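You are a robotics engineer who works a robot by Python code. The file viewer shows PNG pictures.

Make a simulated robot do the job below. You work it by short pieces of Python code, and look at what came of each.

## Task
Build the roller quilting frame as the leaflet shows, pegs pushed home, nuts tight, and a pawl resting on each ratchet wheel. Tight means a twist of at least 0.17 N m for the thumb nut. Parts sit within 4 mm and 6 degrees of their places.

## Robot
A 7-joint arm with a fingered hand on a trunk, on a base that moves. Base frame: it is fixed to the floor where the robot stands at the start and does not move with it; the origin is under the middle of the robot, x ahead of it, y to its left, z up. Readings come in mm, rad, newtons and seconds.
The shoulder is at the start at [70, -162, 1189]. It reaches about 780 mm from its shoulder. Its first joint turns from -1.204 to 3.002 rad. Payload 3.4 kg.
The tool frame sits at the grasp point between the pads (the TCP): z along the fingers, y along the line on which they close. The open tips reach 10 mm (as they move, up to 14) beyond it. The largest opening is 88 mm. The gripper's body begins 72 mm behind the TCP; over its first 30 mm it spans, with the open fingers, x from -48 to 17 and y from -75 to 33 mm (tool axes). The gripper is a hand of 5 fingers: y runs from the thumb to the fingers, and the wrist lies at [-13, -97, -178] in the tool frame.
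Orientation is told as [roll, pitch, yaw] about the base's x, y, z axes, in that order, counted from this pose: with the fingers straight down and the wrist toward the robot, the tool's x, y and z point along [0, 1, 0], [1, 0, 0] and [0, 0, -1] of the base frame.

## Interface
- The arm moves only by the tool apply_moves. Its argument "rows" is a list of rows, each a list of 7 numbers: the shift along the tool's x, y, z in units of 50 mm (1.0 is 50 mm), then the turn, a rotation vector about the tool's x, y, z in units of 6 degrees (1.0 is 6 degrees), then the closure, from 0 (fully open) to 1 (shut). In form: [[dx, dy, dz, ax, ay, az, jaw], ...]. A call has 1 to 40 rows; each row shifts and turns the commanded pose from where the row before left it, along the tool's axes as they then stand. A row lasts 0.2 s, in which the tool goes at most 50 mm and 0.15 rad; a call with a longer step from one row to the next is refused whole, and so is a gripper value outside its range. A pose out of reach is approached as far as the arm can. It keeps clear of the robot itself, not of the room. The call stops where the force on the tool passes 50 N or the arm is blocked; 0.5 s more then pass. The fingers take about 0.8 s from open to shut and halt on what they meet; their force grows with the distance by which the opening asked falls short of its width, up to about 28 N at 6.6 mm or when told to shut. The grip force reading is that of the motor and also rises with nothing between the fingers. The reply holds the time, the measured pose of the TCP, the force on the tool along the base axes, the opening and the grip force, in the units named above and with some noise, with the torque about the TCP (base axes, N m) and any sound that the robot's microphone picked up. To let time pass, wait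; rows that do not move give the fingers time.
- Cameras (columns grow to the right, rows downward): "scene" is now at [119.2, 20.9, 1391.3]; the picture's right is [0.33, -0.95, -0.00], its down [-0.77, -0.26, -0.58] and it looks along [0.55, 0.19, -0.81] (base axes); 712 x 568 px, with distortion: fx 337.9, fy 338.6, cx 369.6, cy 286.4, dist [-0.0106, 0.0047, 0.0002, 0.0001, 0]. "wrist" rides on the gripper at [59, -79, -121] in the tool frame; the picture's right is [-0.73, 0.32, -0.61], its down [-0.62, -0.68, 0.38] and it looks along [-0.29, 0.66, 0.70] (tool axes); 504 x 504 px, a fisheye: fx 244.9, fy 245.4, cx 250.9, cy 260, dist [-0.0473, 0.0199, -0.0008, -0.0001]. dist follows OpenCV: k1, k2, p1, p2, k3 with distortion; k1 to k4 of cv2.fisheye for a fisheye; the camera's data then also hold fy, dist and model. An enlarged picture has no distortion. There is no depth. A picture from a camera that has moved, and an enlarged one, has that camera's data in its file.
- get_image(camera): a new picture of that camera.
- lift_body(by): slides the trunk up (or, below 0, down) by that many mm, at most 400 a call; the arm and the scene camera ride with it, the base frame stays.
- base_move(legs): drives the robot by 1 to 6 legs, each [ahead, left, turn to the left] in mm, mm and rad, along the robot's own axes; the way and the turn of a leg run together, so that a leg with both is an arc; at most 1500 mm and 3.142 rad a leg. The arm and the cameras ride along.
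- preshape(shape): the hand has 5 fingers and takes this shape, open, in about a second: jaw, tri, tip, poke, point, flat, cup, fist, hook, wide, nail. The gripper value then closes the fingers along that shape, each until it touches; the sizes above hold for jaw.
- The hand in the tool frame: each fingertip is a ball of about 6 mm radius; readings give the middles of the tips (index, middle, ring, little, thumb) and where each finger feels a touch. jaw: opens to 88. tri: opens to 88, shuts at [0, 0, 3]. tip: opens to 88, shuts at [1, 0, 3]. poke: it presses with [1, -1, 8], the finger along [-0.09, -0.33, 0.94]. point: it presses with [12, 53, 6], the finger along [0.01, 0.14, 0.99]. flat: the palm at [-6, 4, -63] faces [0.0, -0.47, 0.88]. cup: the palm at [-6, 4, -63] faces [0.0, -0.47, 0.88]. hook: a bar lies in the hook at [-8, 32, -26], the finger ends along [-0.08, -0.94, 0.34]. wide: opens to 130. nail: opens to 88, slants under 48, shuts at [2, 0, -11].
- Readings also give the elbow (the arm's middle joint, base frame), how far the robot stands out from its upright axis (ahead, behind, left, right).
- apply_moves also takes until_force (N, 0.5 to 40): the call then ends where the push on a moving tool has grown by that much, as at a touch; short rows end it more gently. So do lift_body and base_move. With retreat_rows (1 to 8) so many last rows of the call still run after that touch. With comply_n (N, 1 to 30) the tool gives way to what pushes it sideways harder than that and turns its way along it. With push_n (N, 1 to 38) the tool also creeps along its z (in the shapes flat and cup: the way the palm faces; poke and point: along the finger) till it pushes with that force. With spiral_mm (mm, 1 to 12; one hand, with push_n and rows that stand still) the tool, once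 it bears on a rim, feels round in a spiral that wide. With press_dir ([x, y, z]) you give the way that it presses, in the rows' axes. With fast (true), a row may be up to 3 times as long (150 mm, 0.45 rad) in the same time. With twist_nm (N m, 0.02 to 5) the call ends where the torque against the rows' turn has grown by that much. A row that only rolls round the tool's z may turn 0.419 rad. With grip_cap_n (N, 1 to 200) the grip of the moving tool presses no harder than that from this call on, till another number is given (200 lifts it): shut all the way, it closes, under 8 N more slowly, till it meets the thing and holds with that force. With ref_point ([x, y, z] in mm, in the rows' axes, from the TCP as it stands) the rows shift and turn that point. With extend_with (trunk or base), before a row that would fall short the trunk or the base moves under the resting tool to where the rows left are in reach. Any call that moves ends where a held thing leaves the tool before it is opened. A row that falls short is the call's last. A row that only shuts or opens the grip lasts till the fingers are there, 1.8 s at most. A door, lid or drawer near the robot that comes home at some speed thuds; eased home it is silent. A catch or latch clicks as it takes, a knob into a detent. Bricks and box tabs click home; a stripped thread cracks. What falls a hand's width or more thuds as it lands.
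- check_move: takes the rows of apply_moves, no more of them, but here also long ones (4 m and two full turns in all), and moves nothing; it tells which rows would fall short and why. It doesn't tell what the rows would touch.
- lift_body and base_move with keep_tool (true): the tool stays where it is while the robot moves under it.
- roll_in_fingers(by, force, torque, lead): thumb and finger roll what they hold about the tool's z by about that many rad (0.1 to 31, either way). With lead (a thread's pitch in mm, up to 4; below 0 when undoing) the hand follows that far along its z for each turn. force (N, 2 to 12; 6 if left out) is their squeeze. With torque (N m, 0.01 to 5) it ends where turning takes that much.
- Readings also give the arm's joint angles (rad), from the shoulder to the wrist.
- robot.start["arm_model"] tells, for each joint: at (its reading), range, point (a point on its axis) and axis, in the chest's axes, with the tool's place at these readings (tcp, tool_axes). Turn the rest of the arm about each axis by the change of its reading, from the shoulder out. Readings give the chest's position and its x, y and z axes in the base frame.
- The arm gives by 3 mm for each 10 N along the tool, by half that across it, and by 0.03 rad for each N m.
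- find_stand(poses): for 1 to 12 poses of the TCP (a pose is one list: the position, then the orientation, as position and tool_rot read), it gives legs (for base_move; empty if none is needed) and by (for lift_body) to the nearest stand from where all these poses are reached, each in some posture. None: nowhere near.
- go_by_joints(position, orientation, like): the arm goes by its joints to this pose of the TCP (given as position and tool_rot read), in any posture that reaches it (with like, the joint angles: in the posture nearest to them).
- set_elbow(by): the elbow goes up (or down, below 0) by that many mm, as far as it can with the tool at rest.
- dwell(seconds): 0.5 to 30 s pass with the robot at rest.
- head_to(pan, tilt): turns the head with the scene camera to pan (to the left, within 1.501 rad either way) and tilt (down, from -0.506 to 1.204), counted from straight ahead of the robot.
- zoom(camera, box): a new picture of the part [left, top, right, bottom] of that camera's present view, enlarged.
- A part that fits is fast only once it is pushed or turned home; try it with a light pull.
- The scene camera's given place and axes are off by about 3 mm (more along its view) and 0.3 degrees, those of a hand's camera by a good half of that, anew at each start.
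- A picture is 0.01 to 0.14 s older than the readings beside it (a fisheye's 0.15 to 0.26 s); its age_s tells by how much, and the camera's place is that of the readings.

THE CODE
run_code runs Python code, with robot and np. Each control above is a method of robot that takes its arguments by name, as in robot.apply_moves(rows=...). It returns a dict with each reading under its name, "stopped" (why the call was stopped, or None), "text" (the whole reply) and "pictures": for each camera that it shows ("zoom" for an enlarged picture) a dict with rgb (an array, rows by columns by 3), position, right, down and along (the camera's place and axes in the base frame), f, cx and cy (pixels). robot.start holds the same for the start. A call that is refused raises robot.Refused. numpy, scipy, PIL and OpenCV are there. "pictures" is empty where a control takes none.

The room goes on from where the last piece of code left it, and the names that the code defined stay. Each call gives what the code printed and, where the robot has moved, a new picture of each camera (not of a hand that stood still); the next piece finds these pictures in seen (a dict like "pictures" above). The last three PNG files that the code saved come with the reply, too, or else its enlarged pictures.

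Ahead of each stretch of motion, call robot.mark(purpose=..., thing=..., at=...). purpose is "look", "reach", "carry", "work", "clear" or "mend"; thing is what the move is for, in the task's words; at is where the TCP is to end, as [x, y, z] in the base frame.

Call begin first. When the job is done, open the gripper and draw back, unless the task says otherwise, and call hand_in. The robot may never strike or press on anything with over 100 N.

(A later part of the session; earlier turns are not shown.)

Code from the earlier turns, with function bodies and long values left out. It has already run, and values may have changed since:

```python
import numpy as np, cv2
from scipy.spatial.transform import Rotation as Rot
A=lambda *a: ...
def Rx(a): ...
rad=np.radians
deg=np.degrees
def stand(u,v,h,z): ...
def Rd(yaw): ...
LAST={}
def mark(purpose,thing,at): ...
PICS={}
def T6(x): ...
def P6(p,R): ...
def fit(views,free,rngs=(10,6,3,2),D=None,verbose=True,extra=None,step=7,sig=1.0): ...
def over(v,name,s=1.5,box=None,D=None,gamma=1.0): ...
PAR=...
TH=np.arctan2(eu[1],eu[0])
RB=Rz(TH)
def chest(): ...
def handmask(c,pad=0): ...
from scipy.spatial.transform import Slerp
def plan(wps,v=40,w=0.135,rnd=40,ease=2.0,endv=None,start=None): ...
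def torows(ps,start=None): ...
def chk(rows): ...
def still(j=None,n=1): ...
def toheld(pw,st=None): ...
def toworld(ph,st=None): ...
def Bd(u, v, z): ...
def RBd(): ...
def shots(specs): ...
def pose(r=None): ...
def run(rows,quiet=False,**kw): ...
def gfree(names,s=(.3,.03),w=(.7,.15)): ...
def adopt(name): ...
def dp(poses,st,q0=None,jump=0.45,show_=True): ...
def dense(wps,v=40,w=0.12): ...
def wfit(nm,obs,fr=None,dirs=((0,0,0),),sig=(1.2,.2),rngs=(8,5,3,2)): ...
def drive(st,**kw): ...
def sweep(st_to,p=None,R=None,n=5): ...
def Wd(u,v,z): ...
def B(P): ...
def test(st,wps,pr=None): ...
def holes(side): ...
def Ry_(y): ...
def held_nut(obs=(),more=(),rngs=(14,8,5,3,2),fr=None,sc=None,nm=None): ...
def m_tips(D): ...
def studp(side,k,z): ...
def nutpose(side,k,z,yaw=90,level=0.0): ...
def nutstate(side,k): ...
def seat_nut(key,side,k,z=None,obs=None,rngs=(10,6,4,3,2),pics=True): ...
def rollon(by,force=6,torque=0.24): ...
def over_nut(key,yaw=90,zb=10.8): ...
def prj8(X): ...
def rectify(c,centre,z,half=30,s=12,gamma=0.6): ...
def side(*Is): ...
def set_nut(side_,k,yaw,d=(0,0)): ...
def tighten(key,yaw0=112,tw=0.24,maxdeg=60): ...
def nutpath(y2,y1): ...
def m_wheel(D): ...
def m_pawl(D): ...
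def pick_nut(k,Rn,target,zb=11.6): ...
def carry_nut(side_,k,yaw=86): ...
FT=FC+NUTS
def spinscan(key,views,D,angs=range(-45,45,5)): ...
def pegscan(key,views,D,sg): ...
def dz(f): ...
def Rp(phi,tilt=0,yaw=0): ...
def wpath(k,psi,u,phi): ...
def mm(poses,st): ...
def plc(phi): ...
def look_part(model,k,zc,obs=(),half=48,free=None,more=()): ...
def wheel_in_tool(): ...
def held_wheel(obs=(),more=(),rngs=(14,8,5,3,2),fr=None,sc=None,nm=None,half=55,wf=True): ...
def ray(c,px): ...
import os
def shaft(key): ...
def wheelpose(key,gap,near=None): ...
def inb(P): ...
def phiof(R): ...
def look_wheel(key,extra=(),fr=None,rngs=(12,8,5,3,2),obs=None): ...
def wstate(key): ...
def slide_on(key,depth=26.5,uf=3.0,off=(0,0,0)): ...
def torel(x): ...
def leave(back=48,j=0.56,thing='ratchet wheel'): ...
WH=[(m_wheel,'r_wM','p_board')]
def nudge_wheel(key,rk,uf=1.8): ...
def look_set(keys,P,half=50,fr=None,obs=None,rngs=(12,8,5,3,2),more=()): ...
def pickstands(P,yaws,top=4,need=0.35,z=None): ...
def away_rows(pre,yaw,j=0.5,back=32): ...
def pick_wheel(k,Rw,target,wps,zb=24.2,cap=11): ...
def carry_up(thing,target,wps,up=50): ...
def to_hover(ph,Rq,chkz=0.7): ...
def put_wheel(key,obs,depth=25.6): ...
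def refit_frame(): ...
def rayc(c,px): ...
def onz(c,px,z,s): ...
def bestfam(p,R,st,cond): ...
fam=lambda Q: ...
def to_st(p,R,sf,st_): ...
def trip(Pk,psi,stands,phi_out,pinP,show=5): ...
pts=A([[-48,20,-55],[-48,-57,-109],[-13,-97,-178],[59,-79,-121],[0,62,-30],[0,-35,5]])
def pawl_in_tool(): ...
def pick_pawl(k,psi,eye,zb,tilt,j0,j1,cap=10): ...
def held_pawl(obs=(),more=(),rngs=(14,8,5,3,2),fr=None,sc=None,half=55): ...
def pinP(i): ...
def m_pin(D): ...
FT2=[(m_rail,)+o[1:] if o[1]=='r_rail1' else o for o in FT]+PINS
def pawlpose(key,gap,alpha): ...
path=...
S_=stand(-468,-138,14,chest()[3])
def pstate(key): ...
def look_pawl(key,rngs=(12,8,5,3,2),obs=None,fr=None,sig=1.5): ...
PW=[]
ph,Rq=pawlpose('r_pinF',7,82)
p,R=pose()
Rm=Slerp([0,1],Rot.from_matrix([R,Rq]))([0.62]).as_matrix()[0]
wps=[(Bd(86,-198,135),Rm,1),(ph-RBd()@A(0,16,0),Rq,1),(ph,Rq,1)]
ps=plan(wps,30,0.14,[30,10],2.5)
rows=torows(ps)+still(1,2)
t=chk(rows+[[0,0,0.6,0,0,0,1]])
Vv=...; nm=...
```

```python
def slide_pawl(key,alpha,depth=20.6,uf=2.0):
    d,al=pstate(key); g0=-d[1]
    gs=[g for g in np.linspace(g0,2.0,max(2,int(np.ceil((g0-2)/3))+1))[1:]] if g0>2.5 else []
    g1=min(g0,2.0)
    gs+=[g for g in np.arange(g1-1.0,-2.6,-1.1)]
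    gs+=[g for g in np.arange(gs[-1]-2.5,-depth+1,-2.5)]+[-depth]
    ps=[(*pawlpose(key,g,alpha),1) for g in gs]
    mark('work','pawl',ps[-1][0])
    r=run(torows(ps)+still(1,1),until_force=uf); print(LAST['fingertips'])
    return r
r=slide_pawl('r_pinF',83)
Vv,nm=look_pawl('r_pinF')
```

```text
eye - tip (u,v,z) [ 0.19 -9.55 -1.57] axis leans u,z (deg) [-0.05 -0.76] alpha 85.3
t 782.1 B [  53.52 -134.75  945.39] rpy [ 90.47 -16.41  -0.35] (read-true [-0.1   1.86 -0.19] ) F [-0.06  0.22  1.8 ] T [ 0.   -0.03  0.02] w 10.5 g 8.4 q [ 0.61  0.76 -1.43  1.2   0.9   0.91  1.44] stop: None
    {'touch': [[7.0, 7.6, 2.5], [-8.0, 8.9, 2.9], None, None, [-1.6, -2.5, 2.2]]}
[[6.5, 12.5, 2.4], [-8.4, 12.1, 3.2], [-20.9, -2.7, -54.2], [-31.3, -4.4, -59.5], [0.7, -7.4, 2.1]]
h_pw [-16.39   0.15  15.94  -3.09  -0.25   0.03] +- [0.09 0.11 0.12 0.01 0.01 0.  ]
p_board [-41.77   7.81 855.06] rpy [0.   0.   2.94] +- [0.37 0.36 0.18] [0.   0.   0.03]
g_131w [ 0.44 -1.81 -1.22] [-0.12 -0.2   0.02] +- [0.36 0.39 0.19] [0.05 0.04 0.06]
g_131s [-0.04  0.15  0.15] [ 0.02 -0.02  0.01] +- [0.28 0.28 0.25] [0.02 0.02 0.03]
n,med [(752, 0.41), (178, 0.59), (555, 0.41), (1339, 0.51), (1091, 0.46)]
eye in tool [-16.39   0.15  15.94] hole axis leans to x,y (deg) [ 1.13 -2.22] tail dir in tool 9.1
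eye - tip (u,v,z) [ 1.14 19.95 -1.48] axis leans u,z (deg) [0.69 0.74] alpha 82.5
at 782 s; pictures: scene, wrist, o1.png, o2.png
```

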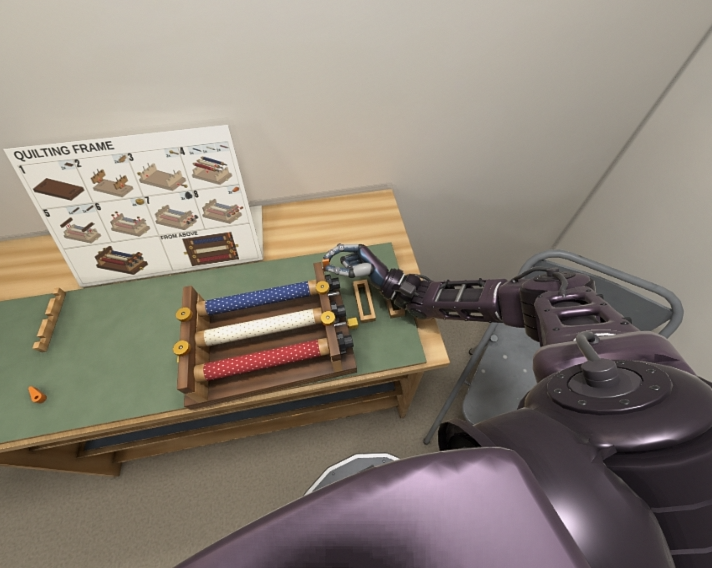

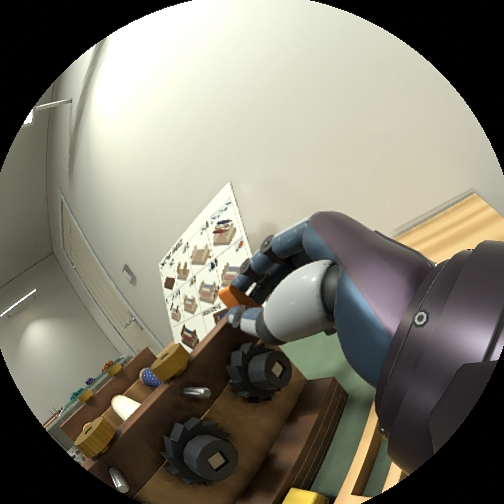

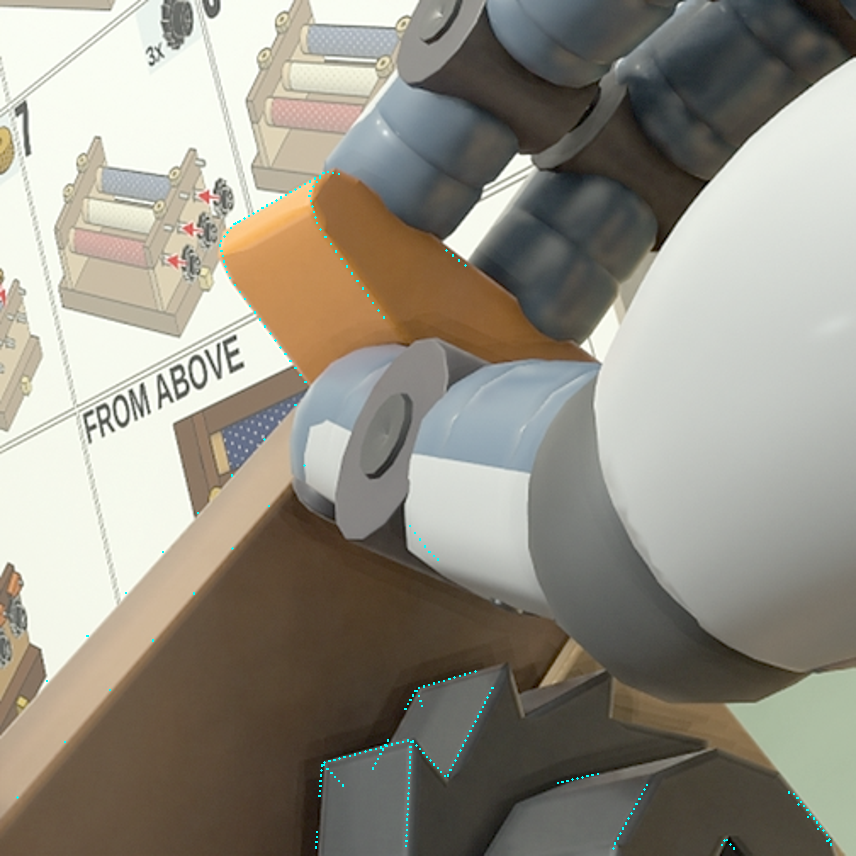

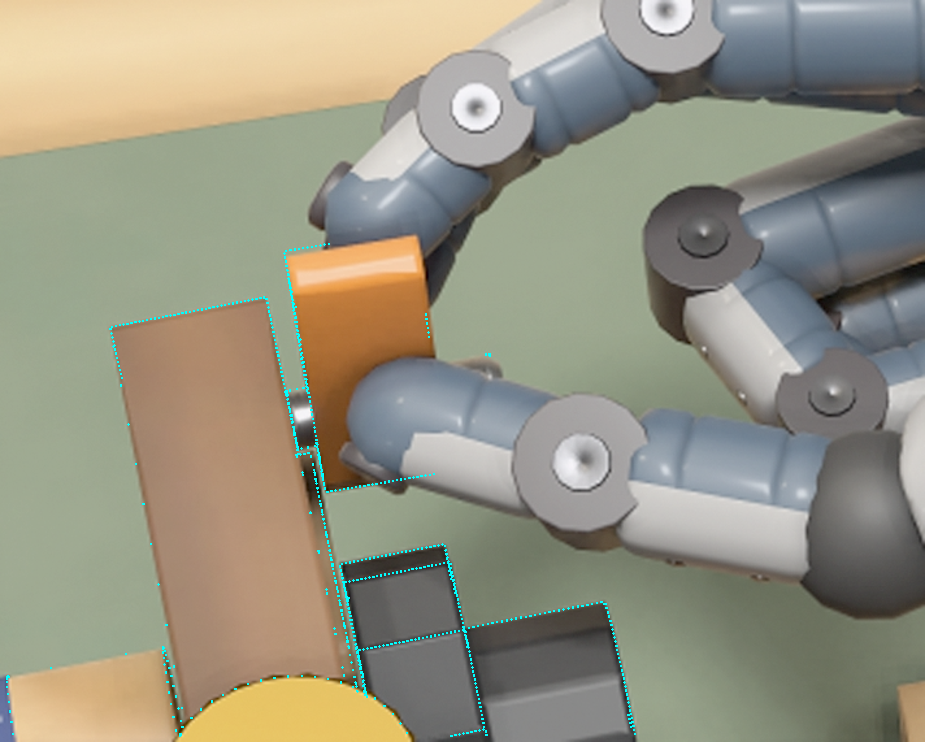

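```python
def about_pin(key,ang,p,R):
    c=Bd(*PAR[key][:3]); M=Rot.from_rotvec(RBd()[:,1]*rad(ang)).as_matrix()
    return c+M@(p-c),M@R
p,R=pose()
p1,R1=about_pin('r_pinF',-11,p,R); p1=p1+RBd()@A(0,0.3,0.5)
ps=[(*about_pin('r_pinF',a,p+RBd()@A(0,0.3,0.5),R),1) for a in(-3,-7,-11)]
p2=p1+RBd()@A(-19,-0.5,23)
ps2=plan([(p2,R1,0.7)],8,0.1,5,1.5,start=(p1,R1))
ps2=[(a,b_,0.74) for a,b_,_ in ps2]
rows=torows(ps)+still(1,1)+still(0.74,1)+torows(ps2,start=(p1,R1))+still(0.74,1)
t=chk(rows); print(phiof(R1),t[:60],[round(inb(p1+R1@x)[2]) for x in pts])
if t.startswith('every row'):
    mark('work','pawl',p2)
    run(rows,grip_cap_n=3); print(LAST['fingertips'])
def pawlrel(key,alpha,v):
    x=A(-np.cos(rad(alpha)),0,np.sin(rad(alpha))); z=A(0,-1,0)
    return P6(A(PAR[key][0],v,PAR[key][2]-0.4),np.c_[x,np.cross(z,x),z])
PAR['r_aF']=pawlrel('r_pinF',-6,-133.2); PW=[(m_pawl,'r_aF','p_board')]
def pawlrep(k):
    q,Q=T6(PAR[k]); print(k,'eye',q,'alpha',round(deg(np.arctan2(Q[2,0],-Q[0,0])),1),'hole axis lean',deg(Q[[0,2],2]))
Vv,nm=look_set(['r_aF'],Bd(78,-142,72),obs=FT2+WH+PW); pawlrep('r_aF')
```

```text
-117.6022555228562 every row is in reach
fingertips at the last pose, as now be [54, 18, 29, 102, 117, 72]
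t 785.1 B [  31.21 -133.93  967.46] rpy [ 91.5  -27.29  -0.58] (read-true [-0.21  0.05  0.24] ) F [-0.2   0.96  0.5 ] T [ 0.03 -0.02  0.  ] w 23.4 g 0.1 q [ 0.56  0.8  -1.37  1.29  0.86  1.    1.28] stop: None
[[7.1, 17.6, 2.6], [-7.3, 17.7, 2.9], [-21.4, -6.6, -47.0], [-29.9, -7.2, -51.5], [-0.3, -17.9, 2.2]]
p_board [-41.98   7.8  855.04] rpy [0.   0.   2.98] +- [0.36 0.36 0.18] [0.   0.   0.03]
g_132w [ 1.7  -2.32 -1.24] [-0.15 -0.1  -0.11] +- [0.35 0.38 0.19] [0.04 0.04 0.05]
g_132s [-0.14  0.21  0.17] [ 0.01 -0.01  0.02] +- [0.28 0.28 0.24] [0.02 0.02 0.03]
r_aF [  92.39 -132.64   74.53    0.02    2.17   -2.23] +- [0.31 0.05 0.4  0.01 0.01 0.01]
n,med [(753, 0.45), (420, 0.74), (728, 0.45), (1451, 0.47), (1105, 0.47)]
r_aF eye [  92.39 -132.64   74.53] alpha -1.7 hole axis lean [0.82 1.42]
at 785 s; pictures: scene, wrist, o1.png, o2.png
```

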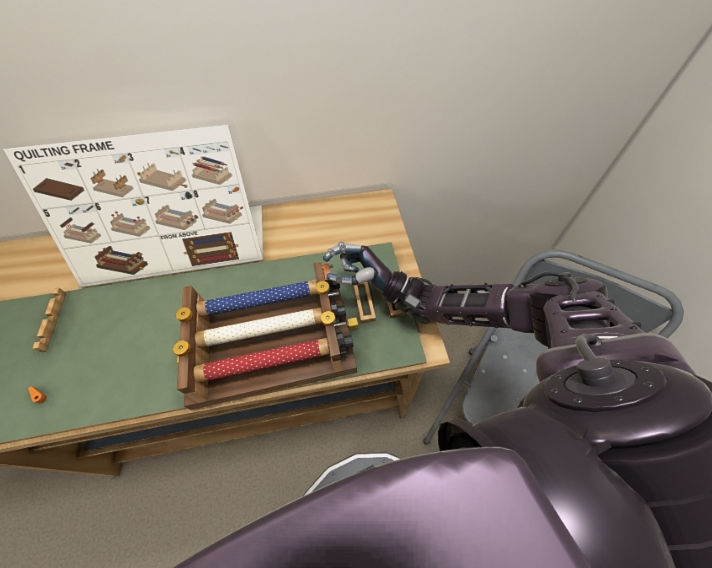

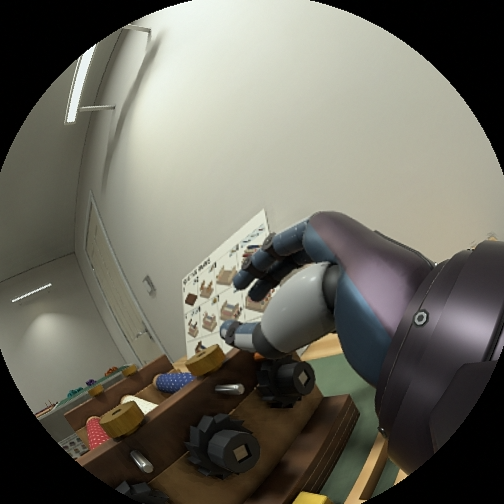

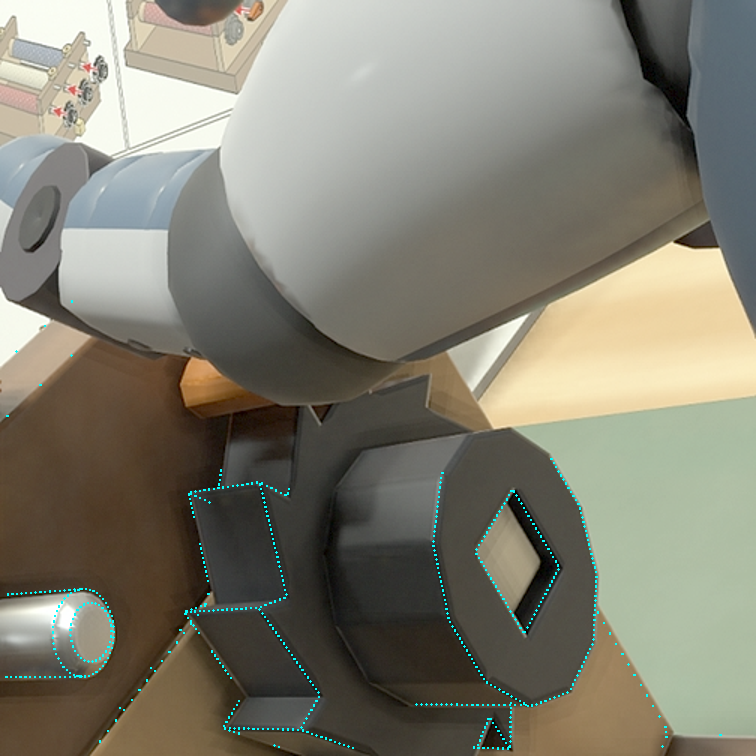

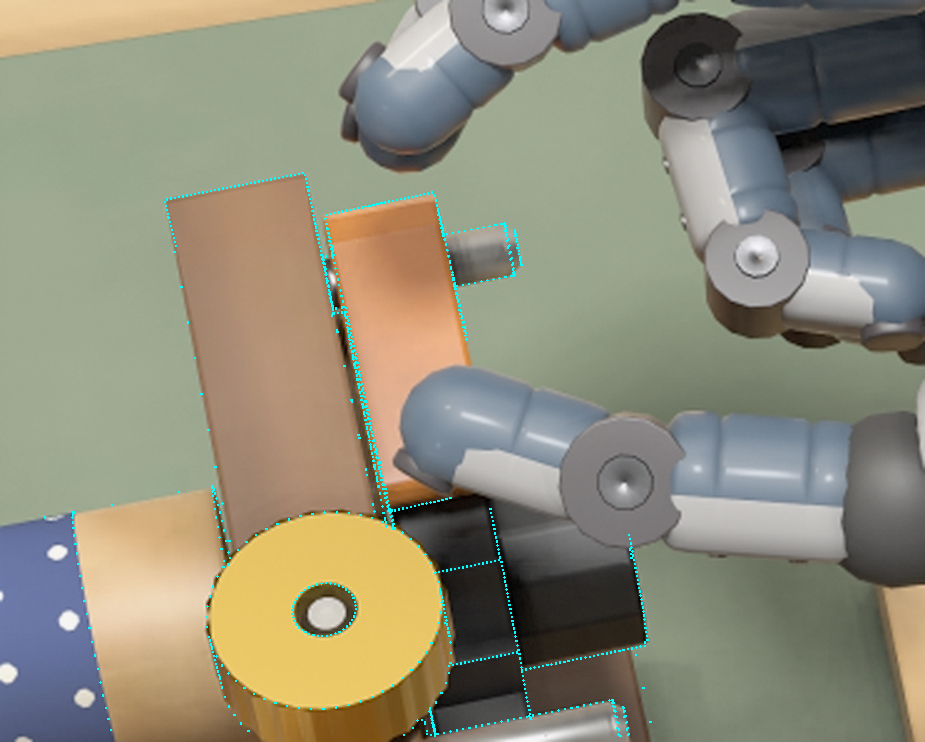

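```python
S0=chest()
def trip(Pk,psi,stands,phi_out,pinP_,show=5):
    out=[]; p,R=pose()
    for st in stands:
        S1=stand(*st,S0[3])
        if mm([(Pk,Rd(psi))],(*st,S0[3]))<0.25: continue
        pk=to_st(Pk,Rd(psi),S1,S0); pd=to_st(A(Pk[0],Pk[1],1020),Rd(psi),S1,S0)
        b=inb(p)
        path=dense([(p,R),(Bd(b[0],b[1]-40,b[2]+10),R),pd,pk],v=60,w=0.2)
        v1,o1=dp(path,S0,q0=LAST['joint angles'],show_=False)
        path=dense([pk,pd,(Bd(pinP_[0],-200,pinP_[1]+20),Rp(phi_out)),(Bd(pinP_[0],-146,pinP_[1]),Rp(phi_out))],v=60,w=0.2)
        v2,o2=dp(path,S0,show_=False)
        out.append((round(v1,2),round(v2,2),st,B(pd[0]).round(0).tolist(),None if not o1 else o1[-1][0].round(1).tolist()))
    out.sort(key=lambda t:-(min(t[0],t[1],0.45)-0.0003*abs(t[2][1]+140)-0.001*abs(t[2][2]-14)))
    for o in out[:show]: print(o)
q,Q=T6(PAR['p_a1']); Pk1=q+Q@A(11.6,0,13.3)
trip(Pk1,84.8,[(u,v,h) for u in(-475,) for v in range(230,560,40) for h in range(10,71,10)],-78,(14,77),6)
q,Q=T6(PAR['p_a3']); Pk3=q+Q@A(11.6,0,13.3)
trip(Pk3,220,[(u,v,h) for u in(-460,) for v in range(100,560,50) for h in range(50,121,10)],-78,(-52,77),8)
```

```text
(0.21, 0.31, (-475, 470, 10), [-37.0, 154.0, 1020.0], [1.1, -0.1, -1.9, 0.8, -1.4, 0.5, 2.6])
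(0.2, 0.47, (-475, 510, 10), [-34.0, 114.0, 1020.0], [1.3, -0.0, -2.2, 1.0, -1.2, 0.3, 2.6])
(0.12, 0.42, (-475, 430, 20), [12.0, 114.0, 1020.0], [1.2, -0.1, -2.2, 0.9, -1.1, 0.3, 2.7])
(0.1, 0.29, (-475, 350, 30), [71.0, 104.0, 1020.0], [1.1, -0.1, -1.9, 0.5, -1.1, 0.5, 2.5])
(0.09, 0.38, (-475, 310, 40), [122.0, 42.0, 1020.0], [0.9, -0.1, -0.8, 0.4, -2.1, 0.7, 2.5])
(0.13, 0.61, (-475, 550, 10), [-31.0, 74.0, 1020.0], [1.3, 0.1, -2.2, 1.2, -1.2, 0.2, 2.7])
(-1, -1, (-460, 150, 90), [-83.0, -443.0, 1020.0], None)
(-1, -1, (-460, 250, 60), [-55.0, -279.0, 1020.0], None)
(-1, -1, (-460, 200, 80), [-82.0, -392.0, 1020.0], None)
(-1, -1, (-460, 150, 100), [-142.0, -506.0, 1020.0], None)
(-1, -1, (-460, 250, 70), [-86.0, -349.0, 1020.0], None)
(-1, -1, (-460, 300, 60), [-91.0, -314.0, 1020.0], None)
(-1, -1, (-460, 200, 90), [-132.0, -456.0, 1020.0], None)
(-1, -1, (-460, 150, 110), [-210.0, -557.0, 1020.0], None)
at 785 s; pictures: none, as the robot has not moved
```

```python
p,R=pose(); b=inb(p)
def real_chk(Pk,psi,st,zc=1020,mid=None,dyaw=0,back=0):
    S1=stand(*st,S0[3])
    pk=to_st(Pk,Rd(psi),S1,S0); hv=to_st(Pk+A(0,0,45),Rd(psi),S1,S0); pd=to_st(A(Pk[0],Pk[1],zc)-RB@A(back,0,0),Rd(psi+dyaw),S1,S0)
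    wps=[(Bd(b[0],b[1]-36,b[2]+12),R,0.5),(pd[0],pd[1],0.5),(hv[0],hv[1],0.5),(pk[0],pk[1],0.5)]
    t=chk(torows([(a,b_,c_) for a,b_,c_ in wps]))
    return B(pd[0]).round(0).tolist(),t[:170].replace('\n',' ')
for st in [(-475,310,40),(-475,350,40),(-475,390,30),(-475,430,30),(-475,470,20),(-475,330,55)]:
    print(st,real_chk(Pk1,84.8,st))
for st in [(-460,250,70),(-460,300,80),(-460,350,90),(-460,400,90),(-460,350,100),(-460,450,80),(-460,450,100)]:
    S1=stand(*st,S0[3])
    print(st,round(float(mm([(Pk3,Rd(220))],(*st,S0[3]))),2),[round(float(mm([(Pk3+A(0,0,dz_),Rd(220))],(*st,S0[3]))),2) for dz_ in (50,100,180)],real_chk(Pk3,220,st,dyaw=-30))
```

```text
(-475, 310, 40) ([122.0, 42.0, 1020.0], 'every row is in reach fingertips at the last pose, as now bent (base frame): [[702.0, 168.0, 839.0], [717.0, 164.0, 839.0], [721.0, 137.0, 889.0], [730.0, 133.0, 894.0], ')
(-475, 350, 40) ([105.0, 6.0, 1020.0], 'every row is in reach fingertips at the last pose, as now bent (base frame): [[693.0, 129.0, 839.0], [707.0, 125.0, 839.0], [712.0, 98.0, 889.0], [720.0, 94.0, 894.0], [6')
(-475, 390, 30) ([60.0, 65.0, 1020.0], 'every row is in reach fingertips at the last pose, as now bent (base frame): [[633.0, 177.0, 839.0], [648.0, 175.0, 839.0], [657.0, 149.0, 889.0], [666.0, 147.0, 894.0], ')
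(-475, 430, 30) ([49.0, 27.0, 1020.0], 'every row is in reach fingertips at the last pose, as now bent (base frame): [[630.0, 137.0, 839.0], [645.0, 135.0, 839.0], [655.0, 110.0, 889.0], [663.0, 107.0, 894.0], ')
(-475, 470, 20) ([8.0, 74.0, 1020.0], 'every row is in reach fingertips at the last pose, as now bent (base frame): [[577.0, 174.0, 839.0], [592.0, 175.0, 839.0], [606.0, 151.0, 889.0], [615.0, 150.0, 894.0], ')
(-475, 330, 55) ([136.0, -133.0, 1020.0], 'would fall short: row 2 (row 2: joint 6, 7 at its end (1 is at the shoulder); short by 7.0 mm and 0.105 rad; another posture of the arm reaches the last pose; with extend')
(-460, 250, 70) 0.27 [0.19, 0.16, 0.18] ([-86.0, -349.0, 1020.0], 'every row is in reach fingertips at the last pose, as now bent (base frame): [[566.0, -283.0, 838.0], [566.0, -268.0, 838.0], [591.0, -256.0, 888.0], [592.0, -247.0, 893.')
(-460, 300, 80) 0.35 [0.24, 0.29, 0.33] ([-173.0, -433.0, 1020.0], 'every row is in reach fingertips at the last pose, as now bent (base frame): [[497.0, -380.0, 838.0], [500.0, -365.0, 838.0], [526.0, -358.0, 888.0], [529.0, -350.0, 893.')
(-460, 350, 90) 0.19 [0.24, 0.35, 0.37] ([-277.0, -492.0, 1020.0], 'every row is in reach fingertips at the last pose, as now bent (base frame): [[408.0, -457.0, 838.0], [413.0, -443.0, 838.0], [441.0, -440.0, 888.0], [445.0, -433.0, 893.')
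(-460, 400, 90) 0.19 [0.28, 0.41, 0.31] ([-326.0, -504.0, 1020.0], 'every row is in reach fingertips at the last pose, as now bent (base frame): [[363.0, -479.0, 838.0], [368.0, -465.0, 838.0], [396.0, -463.0, 888.0], [400.0, -455.0, 893.')
(-460, 350, 100) 0.14 [0.46, 0.51, 0.39] ([-341.0, -520.0, 1020.0], 'every row is in reach fingertips at the last pose, as now bent (base frame): [[352.0, -495.0, 838.0], [359.0, -482.0, 838.0], [387.0, -484.0, 888.0], [392.0, -477.0, 893.')
(-460, 450, 80) 0.21 [0.27, 0.37, 0.26] ([-310.0, -494.0, 1020.0], 'every row is in reach fingertips at the last pose, as now bent (base frame): [[376.0, -469.0, 838.0], [379.0, -454.0, 838.0], [405.0, -447.0, 888.0], [408.0, -439.0, 893.')
(-460, 450, 100) 0.03 [0.57, 0.49, 0.36] ([-441.0, -527.0, 1020.0], 'every row is in reach fingertips at the last pose, as now bent (base frame): [[256.0, -523.0, 838.0], [263.0, -510.0, 838.0], [291.0, -512.0, 888.0], [296.0, -505.0, 893.')
at 785 s; pictures: scene, wrist
```

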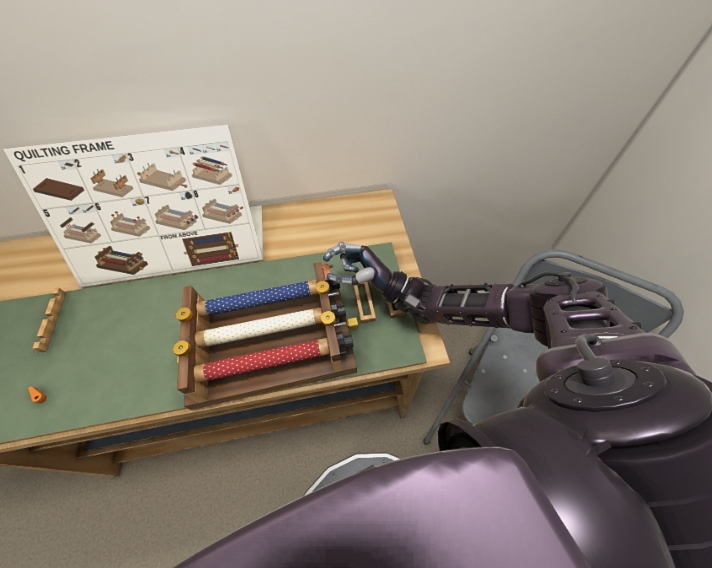

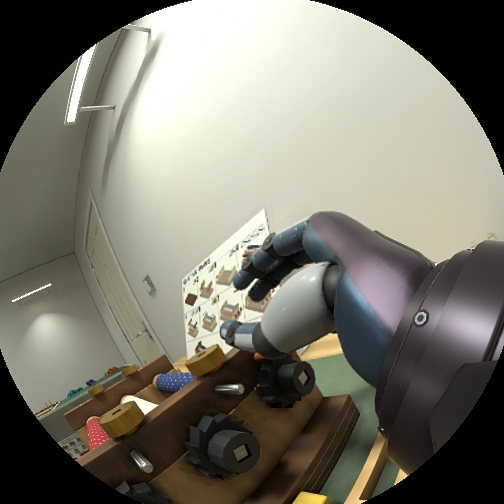

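```python
p,R=pose(); b=inb(p)
pre=Wd(10,-70,1025)
wps=[(Bd(b[0],b[1]-16,b[2]+38),Slerp([0,1],Rot.from_matrix([R,Rd(55)]))([0.3]).as_matrix()[0],0.6),(pre,Rd(55),0.4)]
ps=plan(wps,35,0.14,[25],2.5); rows=torows(ps)
print([inb(q_).round(0).tolist() for q_,_,_ in ps])
print([round(min(inb(q_+R_@x)[2] for x in pts)) for q_,R_,_ in ps])
t=chk(rows); print(len(rows),t[:60])
if t.startswith('every row'):
    mark('reach','pawl',Pk1)
    run(rows,grip_cap_n=9); print(LAST['elbow'])
    Ra=Rd(84.8); hov=Pk1+A(0,0,42)
    for st in [(-478,400,30),(-478,360,35),(-478,440,25)]:
        S1=stand(*st,chest()[3]); print(st,sweep(S1)[1:],test(S1,[(hov,Ra),(Pk1,Ra),(Pk1+A(0,0,50),Ra),(Wd(-60,600,1020),Rd(60))])[:100])
```

```text
[[67.0, -149.0, 114.0], [67.0, -152.0, 120.0], [67.0, -156.0, 130.0], [66.0, -158.0, 140.0], [65.0, -155.0, 147.0], [64.0, -150.0, 151.0], [62.0, -142.0, 155.0], [60.0, -132.0, 157.0], [57.0, -123.0, 160.0], [55.0, -113.0, 162.0], [53.0, -103.0, 164.0], [51.0, -93.0, 167.0], [49.0, -86.0, 168.0], [48.0, -82.0, 170.0], [48.0, -80.0, 170.0]]
[46, 61, 85, 110, 128, 132, 136, 140, 144, 148, 153, 158, 162, 164, 165]
15 every row is in reach
fingertips at the last pose, as now be
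t 788.6 B [   9.25  -68.97 1026.46] rpy [-0.07 -0.13 55.  ] (read-true [-0.27 -0.19  0.74] ) F [ 0.01 -0.41  1.  ] T [ 0.03 -0.02 -0.01] w 50.2 g 0.0 q [ 1.91  0.59 -2.32  2.    0.87 -0.51  1.15] stop: None
[599.5, -291.4, 1357.1]
(-478, 400, 30) [([-459.0, -31.0], [15.0, 65.0, 1026.0]), ([-454.0, 77.0], [13.0, 200.0, 1026.0]), ([-456.0, 185.0], [3.0, 334.0, 1026.0]), ([-464.0, 293.0], [-14.0, 467.0, 1026.0]), ([-478.0, 400.0], [-38.0, 599.0, 1026.0])] every row is in reach
fingertips at the last pose, as now bent (base frame): [[607.0, 49.0, 1018.0],
(-478, 360, 35) [([-456.0, -40.0], [16.0, 65.0, 1026.0]), ([-450.0, 61.0], [12.0, 200.0, 1026.0]), ([-452.0, 161.0], [-1.0, 334.0, 1026.0]), ([-462.0, 261.0], [-24.0, 466.0, 1026.0]), ([-478.0, 360.0], [-57.0, 597.0, 1026.0])] every row is in reach
fingertips at the last pose, as now bent (base frame): [[629.0, 49.0, 1018.0],
(-478, 440, 25) [([-462.0, -23.0], [13.0, 65.0, 1026.0]), ([-459.0, 93.0], [12.0, 199.0, 1026.0]), ([-461.0, 209.0], [6.0, 333.0, 1026.0]), ([-467.0, 324.0], [-6.0, 467.0, 1026.0]), ([-478.0, 440.0], [-22.0, 600.0, 1026.0])] every row is in reach
fingertips at the last pose, as now bent (base frame): [[589.0, 47.0, 1018.0],
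at 789 s; pictures: scene, wrist
```

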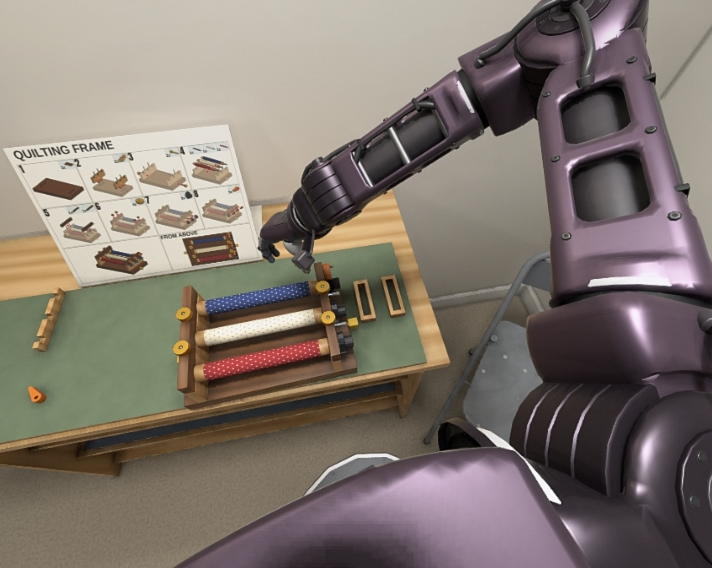

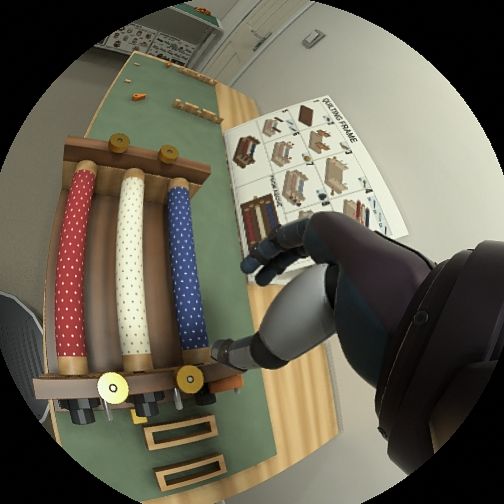

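```python
S1=stand(-478,400,32,chest()[3])
drive(S1)
rows=torows(plan([(hov+RB@A(0,-12,45),Ra,0.4),(hov,Ra,0.4)],40,0.12,35))+still(0.4,2)
t=chk(rows+[[0,0,0.85,0,0,0,0.4]]); print(t[:60])
if t.startswith('every row'):
    run(rows); print(LAST['fingertips'])
    Vv=look_part(m_pawl,'p_a1',6,half=50,free={'p_a1':[4,4,0.2,0,0,rad(3)]})
```

```text
t 792.1 B [ -44.87  612.89 1027.21] rpy [-0.07 -0.2  73.1 ] (read-true [-0.32 -0.44 -0.21] ) F [ 0.85 -0.8  -0.2 ] T [-0.01 -0.01 -0.01] w 50.2 g 0.0 q [ 1.91  0.59 -2.32  2.01  0.87 -0.51  1.15] stop: None
stand [-477.41  397.18 1285.1 ] 32.0
every row is in reach
fingertips at the last pose, as now be
t 794.6 B [-22.73 733.07 881.5 ] rpy [-0.08 -0.07 84.79] (read-true [-0.51 -0.55 -0.  ] ) F [0.24 0.11 0.12] T [-0.   -0.02  0.04] w 50.2 g 0.1 q [ 1.34  0.21 -2.08  1.12  1.52 -0.33  0.1 ] stop: None
[[7.1, 32.5, 3.5], [-7.8, 31.3, 3.8], [-21.4, -6.6, -47.0], [-29.9, -7.2, -51.5], [0.3, -32.1, 1.7]]
p_a1 [-21.95 743.37 826.31] rpy [  0.    0.  -95.2] +- [0.49 0.52 0.2 ] [0.   0.   0.19]
g_133w [-0.6   0.75 -1.17] [-0.    0.01 -0.01] +- [0.5  0.54 0.43] [0.12 0.11 0.12]
g_133s [ 0.06 -0.06 -0.01] [-0.01 -0.01 -0.01] +- [0.29 0.29 0.29] [0.03 0.03 0.03]
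n,med [(37, 0.63), (222, 0.22), (72, 0.22)]
tcp [-23.16 733.93 880.34] part B [-21.95 743.37 826.31] yaw -95.1993803608038 in tool [-0.29  9.45 54.04]
at 795 s; pictures: scene, wrist, o1.png, o2.png
```

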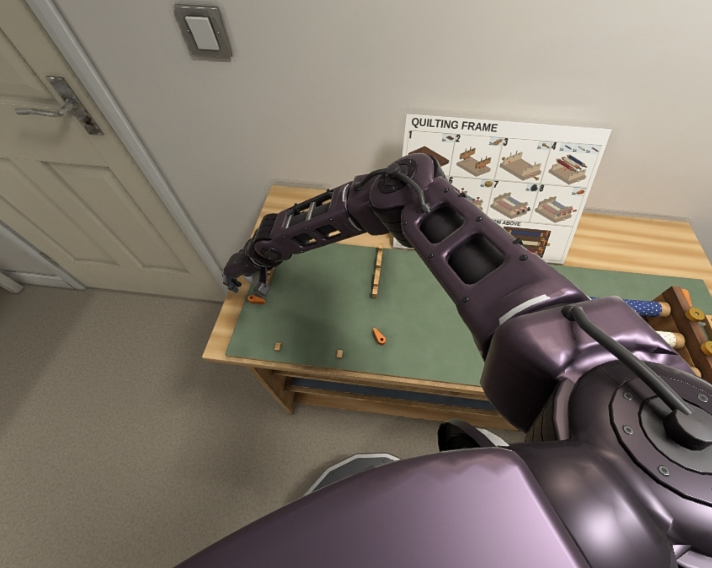

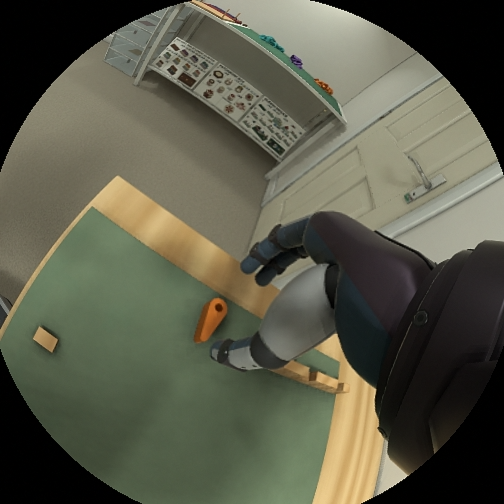

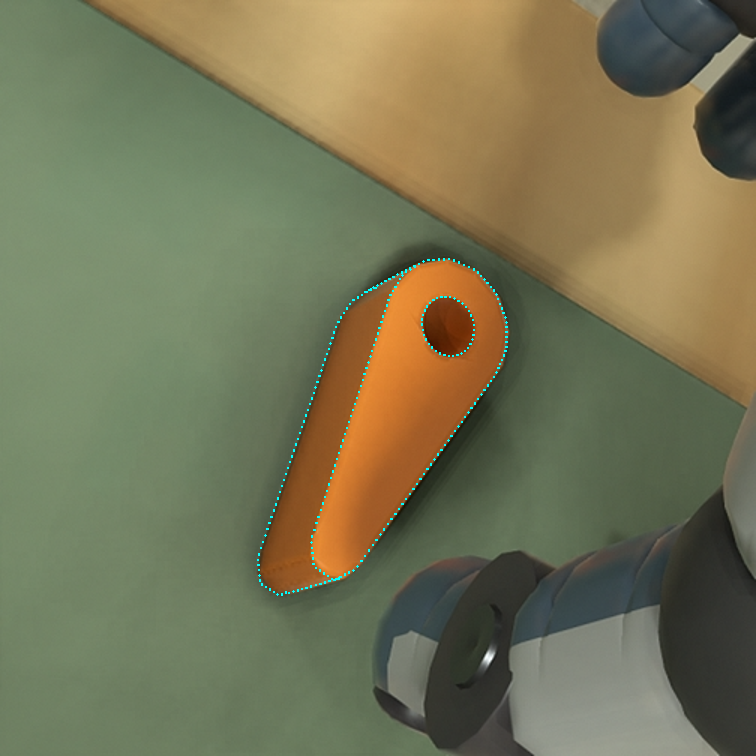

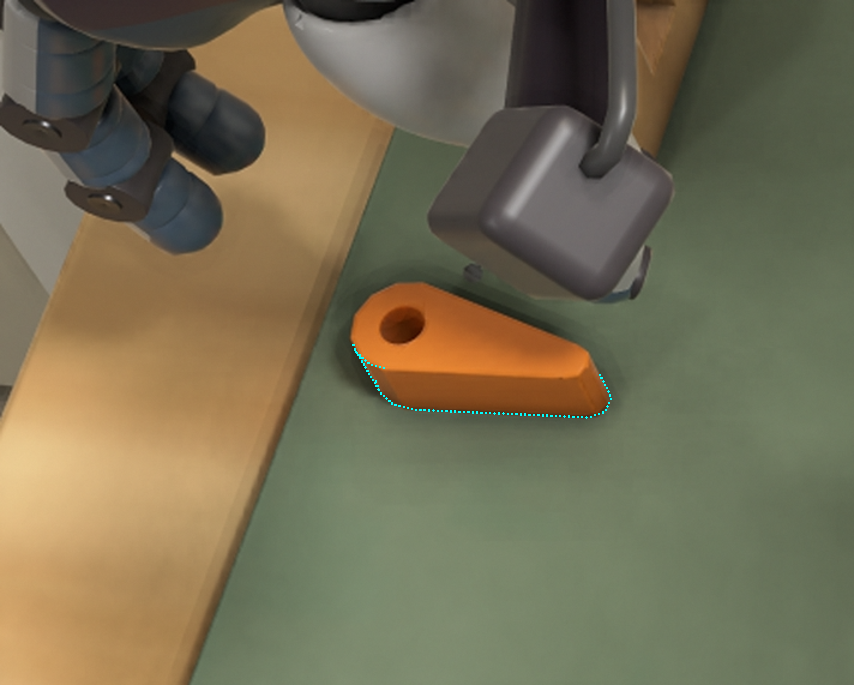

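```python
def down_pawl(k,zb=13.6,tilt=-1,eye=(-0.2,12.2)):
    q,Q=T6(PAR[k]); psi=deg(PAR[k][5]-TH)+180
    R0_=Rd(psi); R=R0_@Rx(rad(tilt))
    c0=q-R0_@A(eye[0],eye[1],zb)
    rows=torows(plan([(c0+A(0,0,15),R,0.4),(c0,R,0.4)],12,0.05,8))+still(0.4,2)
    r=run(rows,grip_cap_n=8); print(LAST['fingertips'])
    pn=q+Q@A(10,0,6)
    nm=shots([('wrist',None,0),('wrist',pn,60),('scene',pn,26)])
    for n in nm: handmask(PICS[n],-2)
    Vv=[(PICS[n],[(m_pawl,k)]) for n in nm]
    fit(Vv,{k:[0.7,0.7,0.1,0,0,rad(1)],**gfree(nm,w=(1,0.12))},rngs=(14,8,5,3,2),step=4); adopt(nm[0])
    PAR['h_pw']=toheld(PAR[k]); pawl_in_tool()
    over(Vv[1],'o1',s=1.6,gamma=0.7); over(Vv[2],'o2',s=1.2,gamma=0.7)
down_pawl('p_a1')
```

```text
t 796.2 B [-23.36 730.79 840.15] rpy [ 0.04 -0.96 84.79] (read-true [-0.17 -1.99  0.55] ) F [-0.07 -0.    0.23] T [0.02 0.01 0.01] w 50.2 g 0.2 q [ 1.21  0.19 -2.    0.98  1.61 -0.31 -0.11] stop: None
[[7.1, 32.5, 3.5], [-7.8, 31.3, 3.8], [-21.4, -6.6, -47.0], [-29.9, -7.2, -51.5], [0.3, -32.1, 1.7]]
p_a1 [-22.01 743.55 826.32] rpy [  0.     0.   -95.17] +- [0.4  0.42 0.1 ] [0.   0.   0.24]
g_134w [ 0.63  0.06 -0.3 ] [-0.02  0.02 -0.  ] +- [0.41 0.46 0.35] [0.12 0.12 0.12]
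g_134s [-0.04 -0.04 -0.03] [-0.01  0.01  0.  ] +- [0.28 0.28 0.29] [0.03 0.03 0.03]
n,med [(47, 0.58), (208, 0.33), (103, 0.41)]
eye in tool [ 0.43 12.62 13.74] hole axis leans to x,y (deg) [-0.06 -0.94] tail dir in tool -90.0
at 796 s; pictures: scene, wrist, o1.png, o2.png
```

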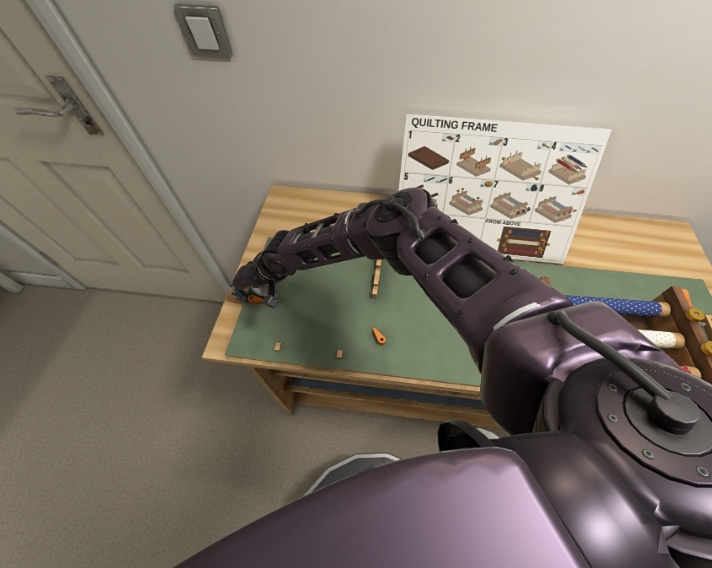

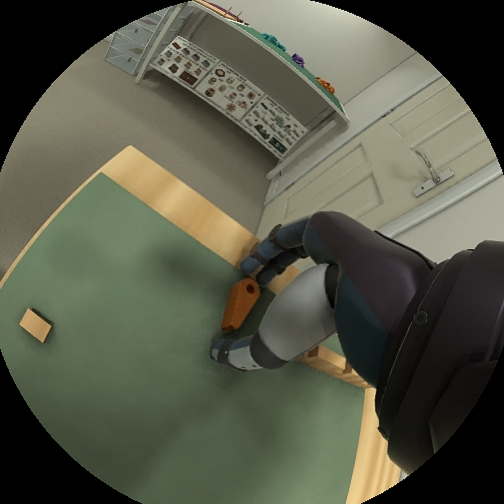

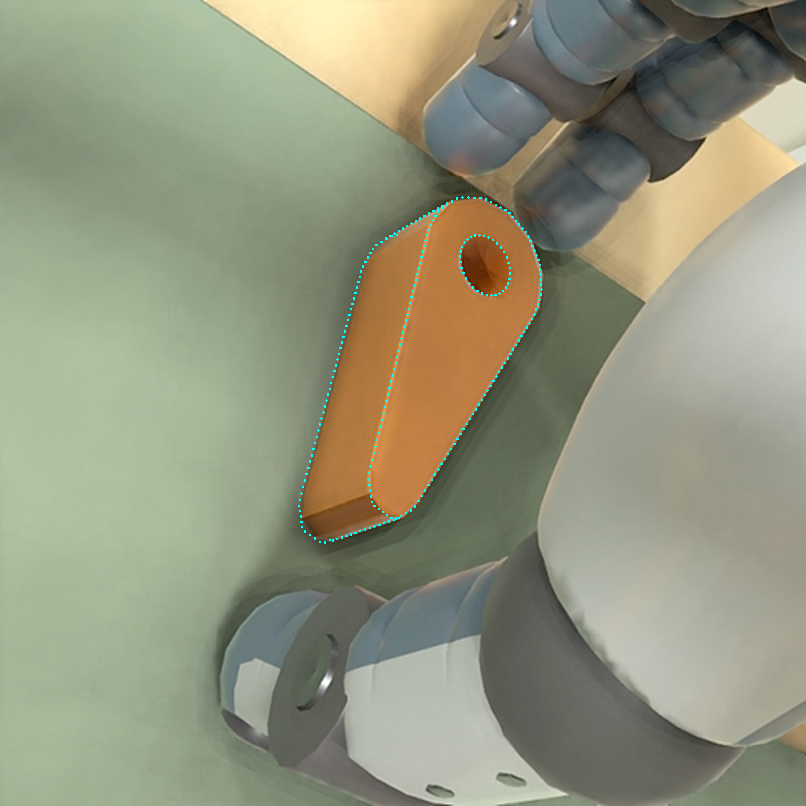

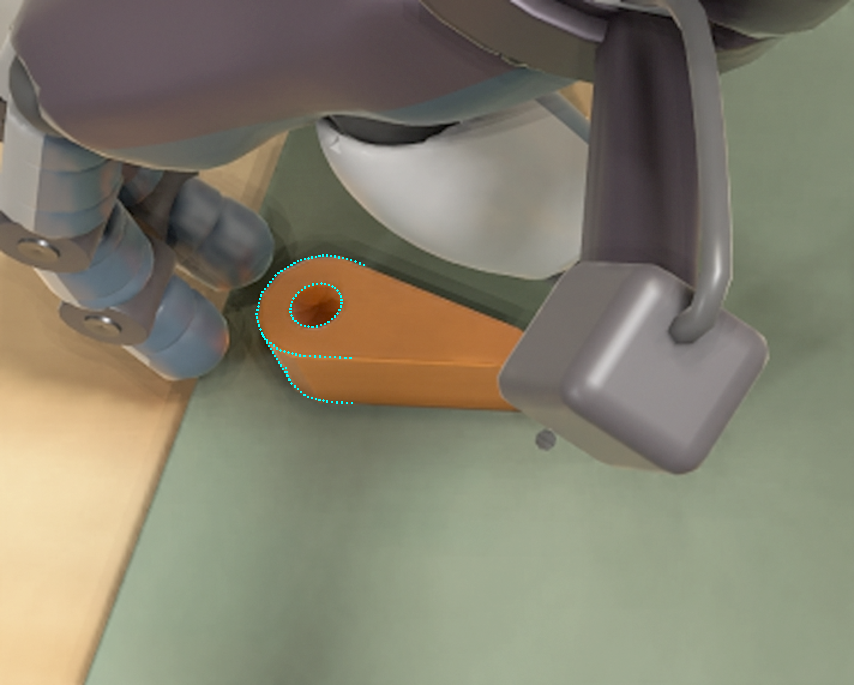

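```python
r=run(still(1,2),grip_cap_n=8); print(LAST['fingertips'])
Vv=held_pawl(half=60)
```

```text
t 798.1 B [-22.86 730.57 839.99] rpy [ 0.07 -0.93 84.78] (read-true [-0.83 -1.54  0.91] ) F [-0.15  0.05  0.02] T [ 0.01 -0.02  0.01] w 30.5 g 7.8 q [ 1.21  0.19 -2.01  0.98  1.61 -0.31 -0.1 ] stop: None
    {'touch': [[5.0, 18.2, 2.3], [-5.5, 17.7, 3.5], None, None, [0.6, -18.8, 2.8]]}
[[7.3, 21.0, 3.7], [-7.6, 20.8, 3.4], [-21.1, -6.0, -52.9], [-30.2, -6.9, -57.1], [1.2, -22.9, 2.9]]
h_pw [-0.56 11.21 13.29 -2.19  2.23 -0.05] +- [0.25 0.44 0.58 0.01 0.02 0.02]
g_135w [-0.08  0.28  0.12] [-0.    0.01  0.  ] +- [0.55 0.63 0.86] [0.12 0.12 0.12]
g_135s [ 0.01 -0.03 -0.01] [-0. -0. -0.] +- [0.29 0.29 0.3 ] [0.03 0.03 0.03]
n,med [(29, 0.7), (135, 0.21), (55, 0.54)]
eye in tool [-0.56 11.21 13.29] hole axis leans to x,y (deg) [-1.69  0.66] tail dir in tool -91.0
at 799 s; pictures: scene, wrist, o1.png, o2.png
```

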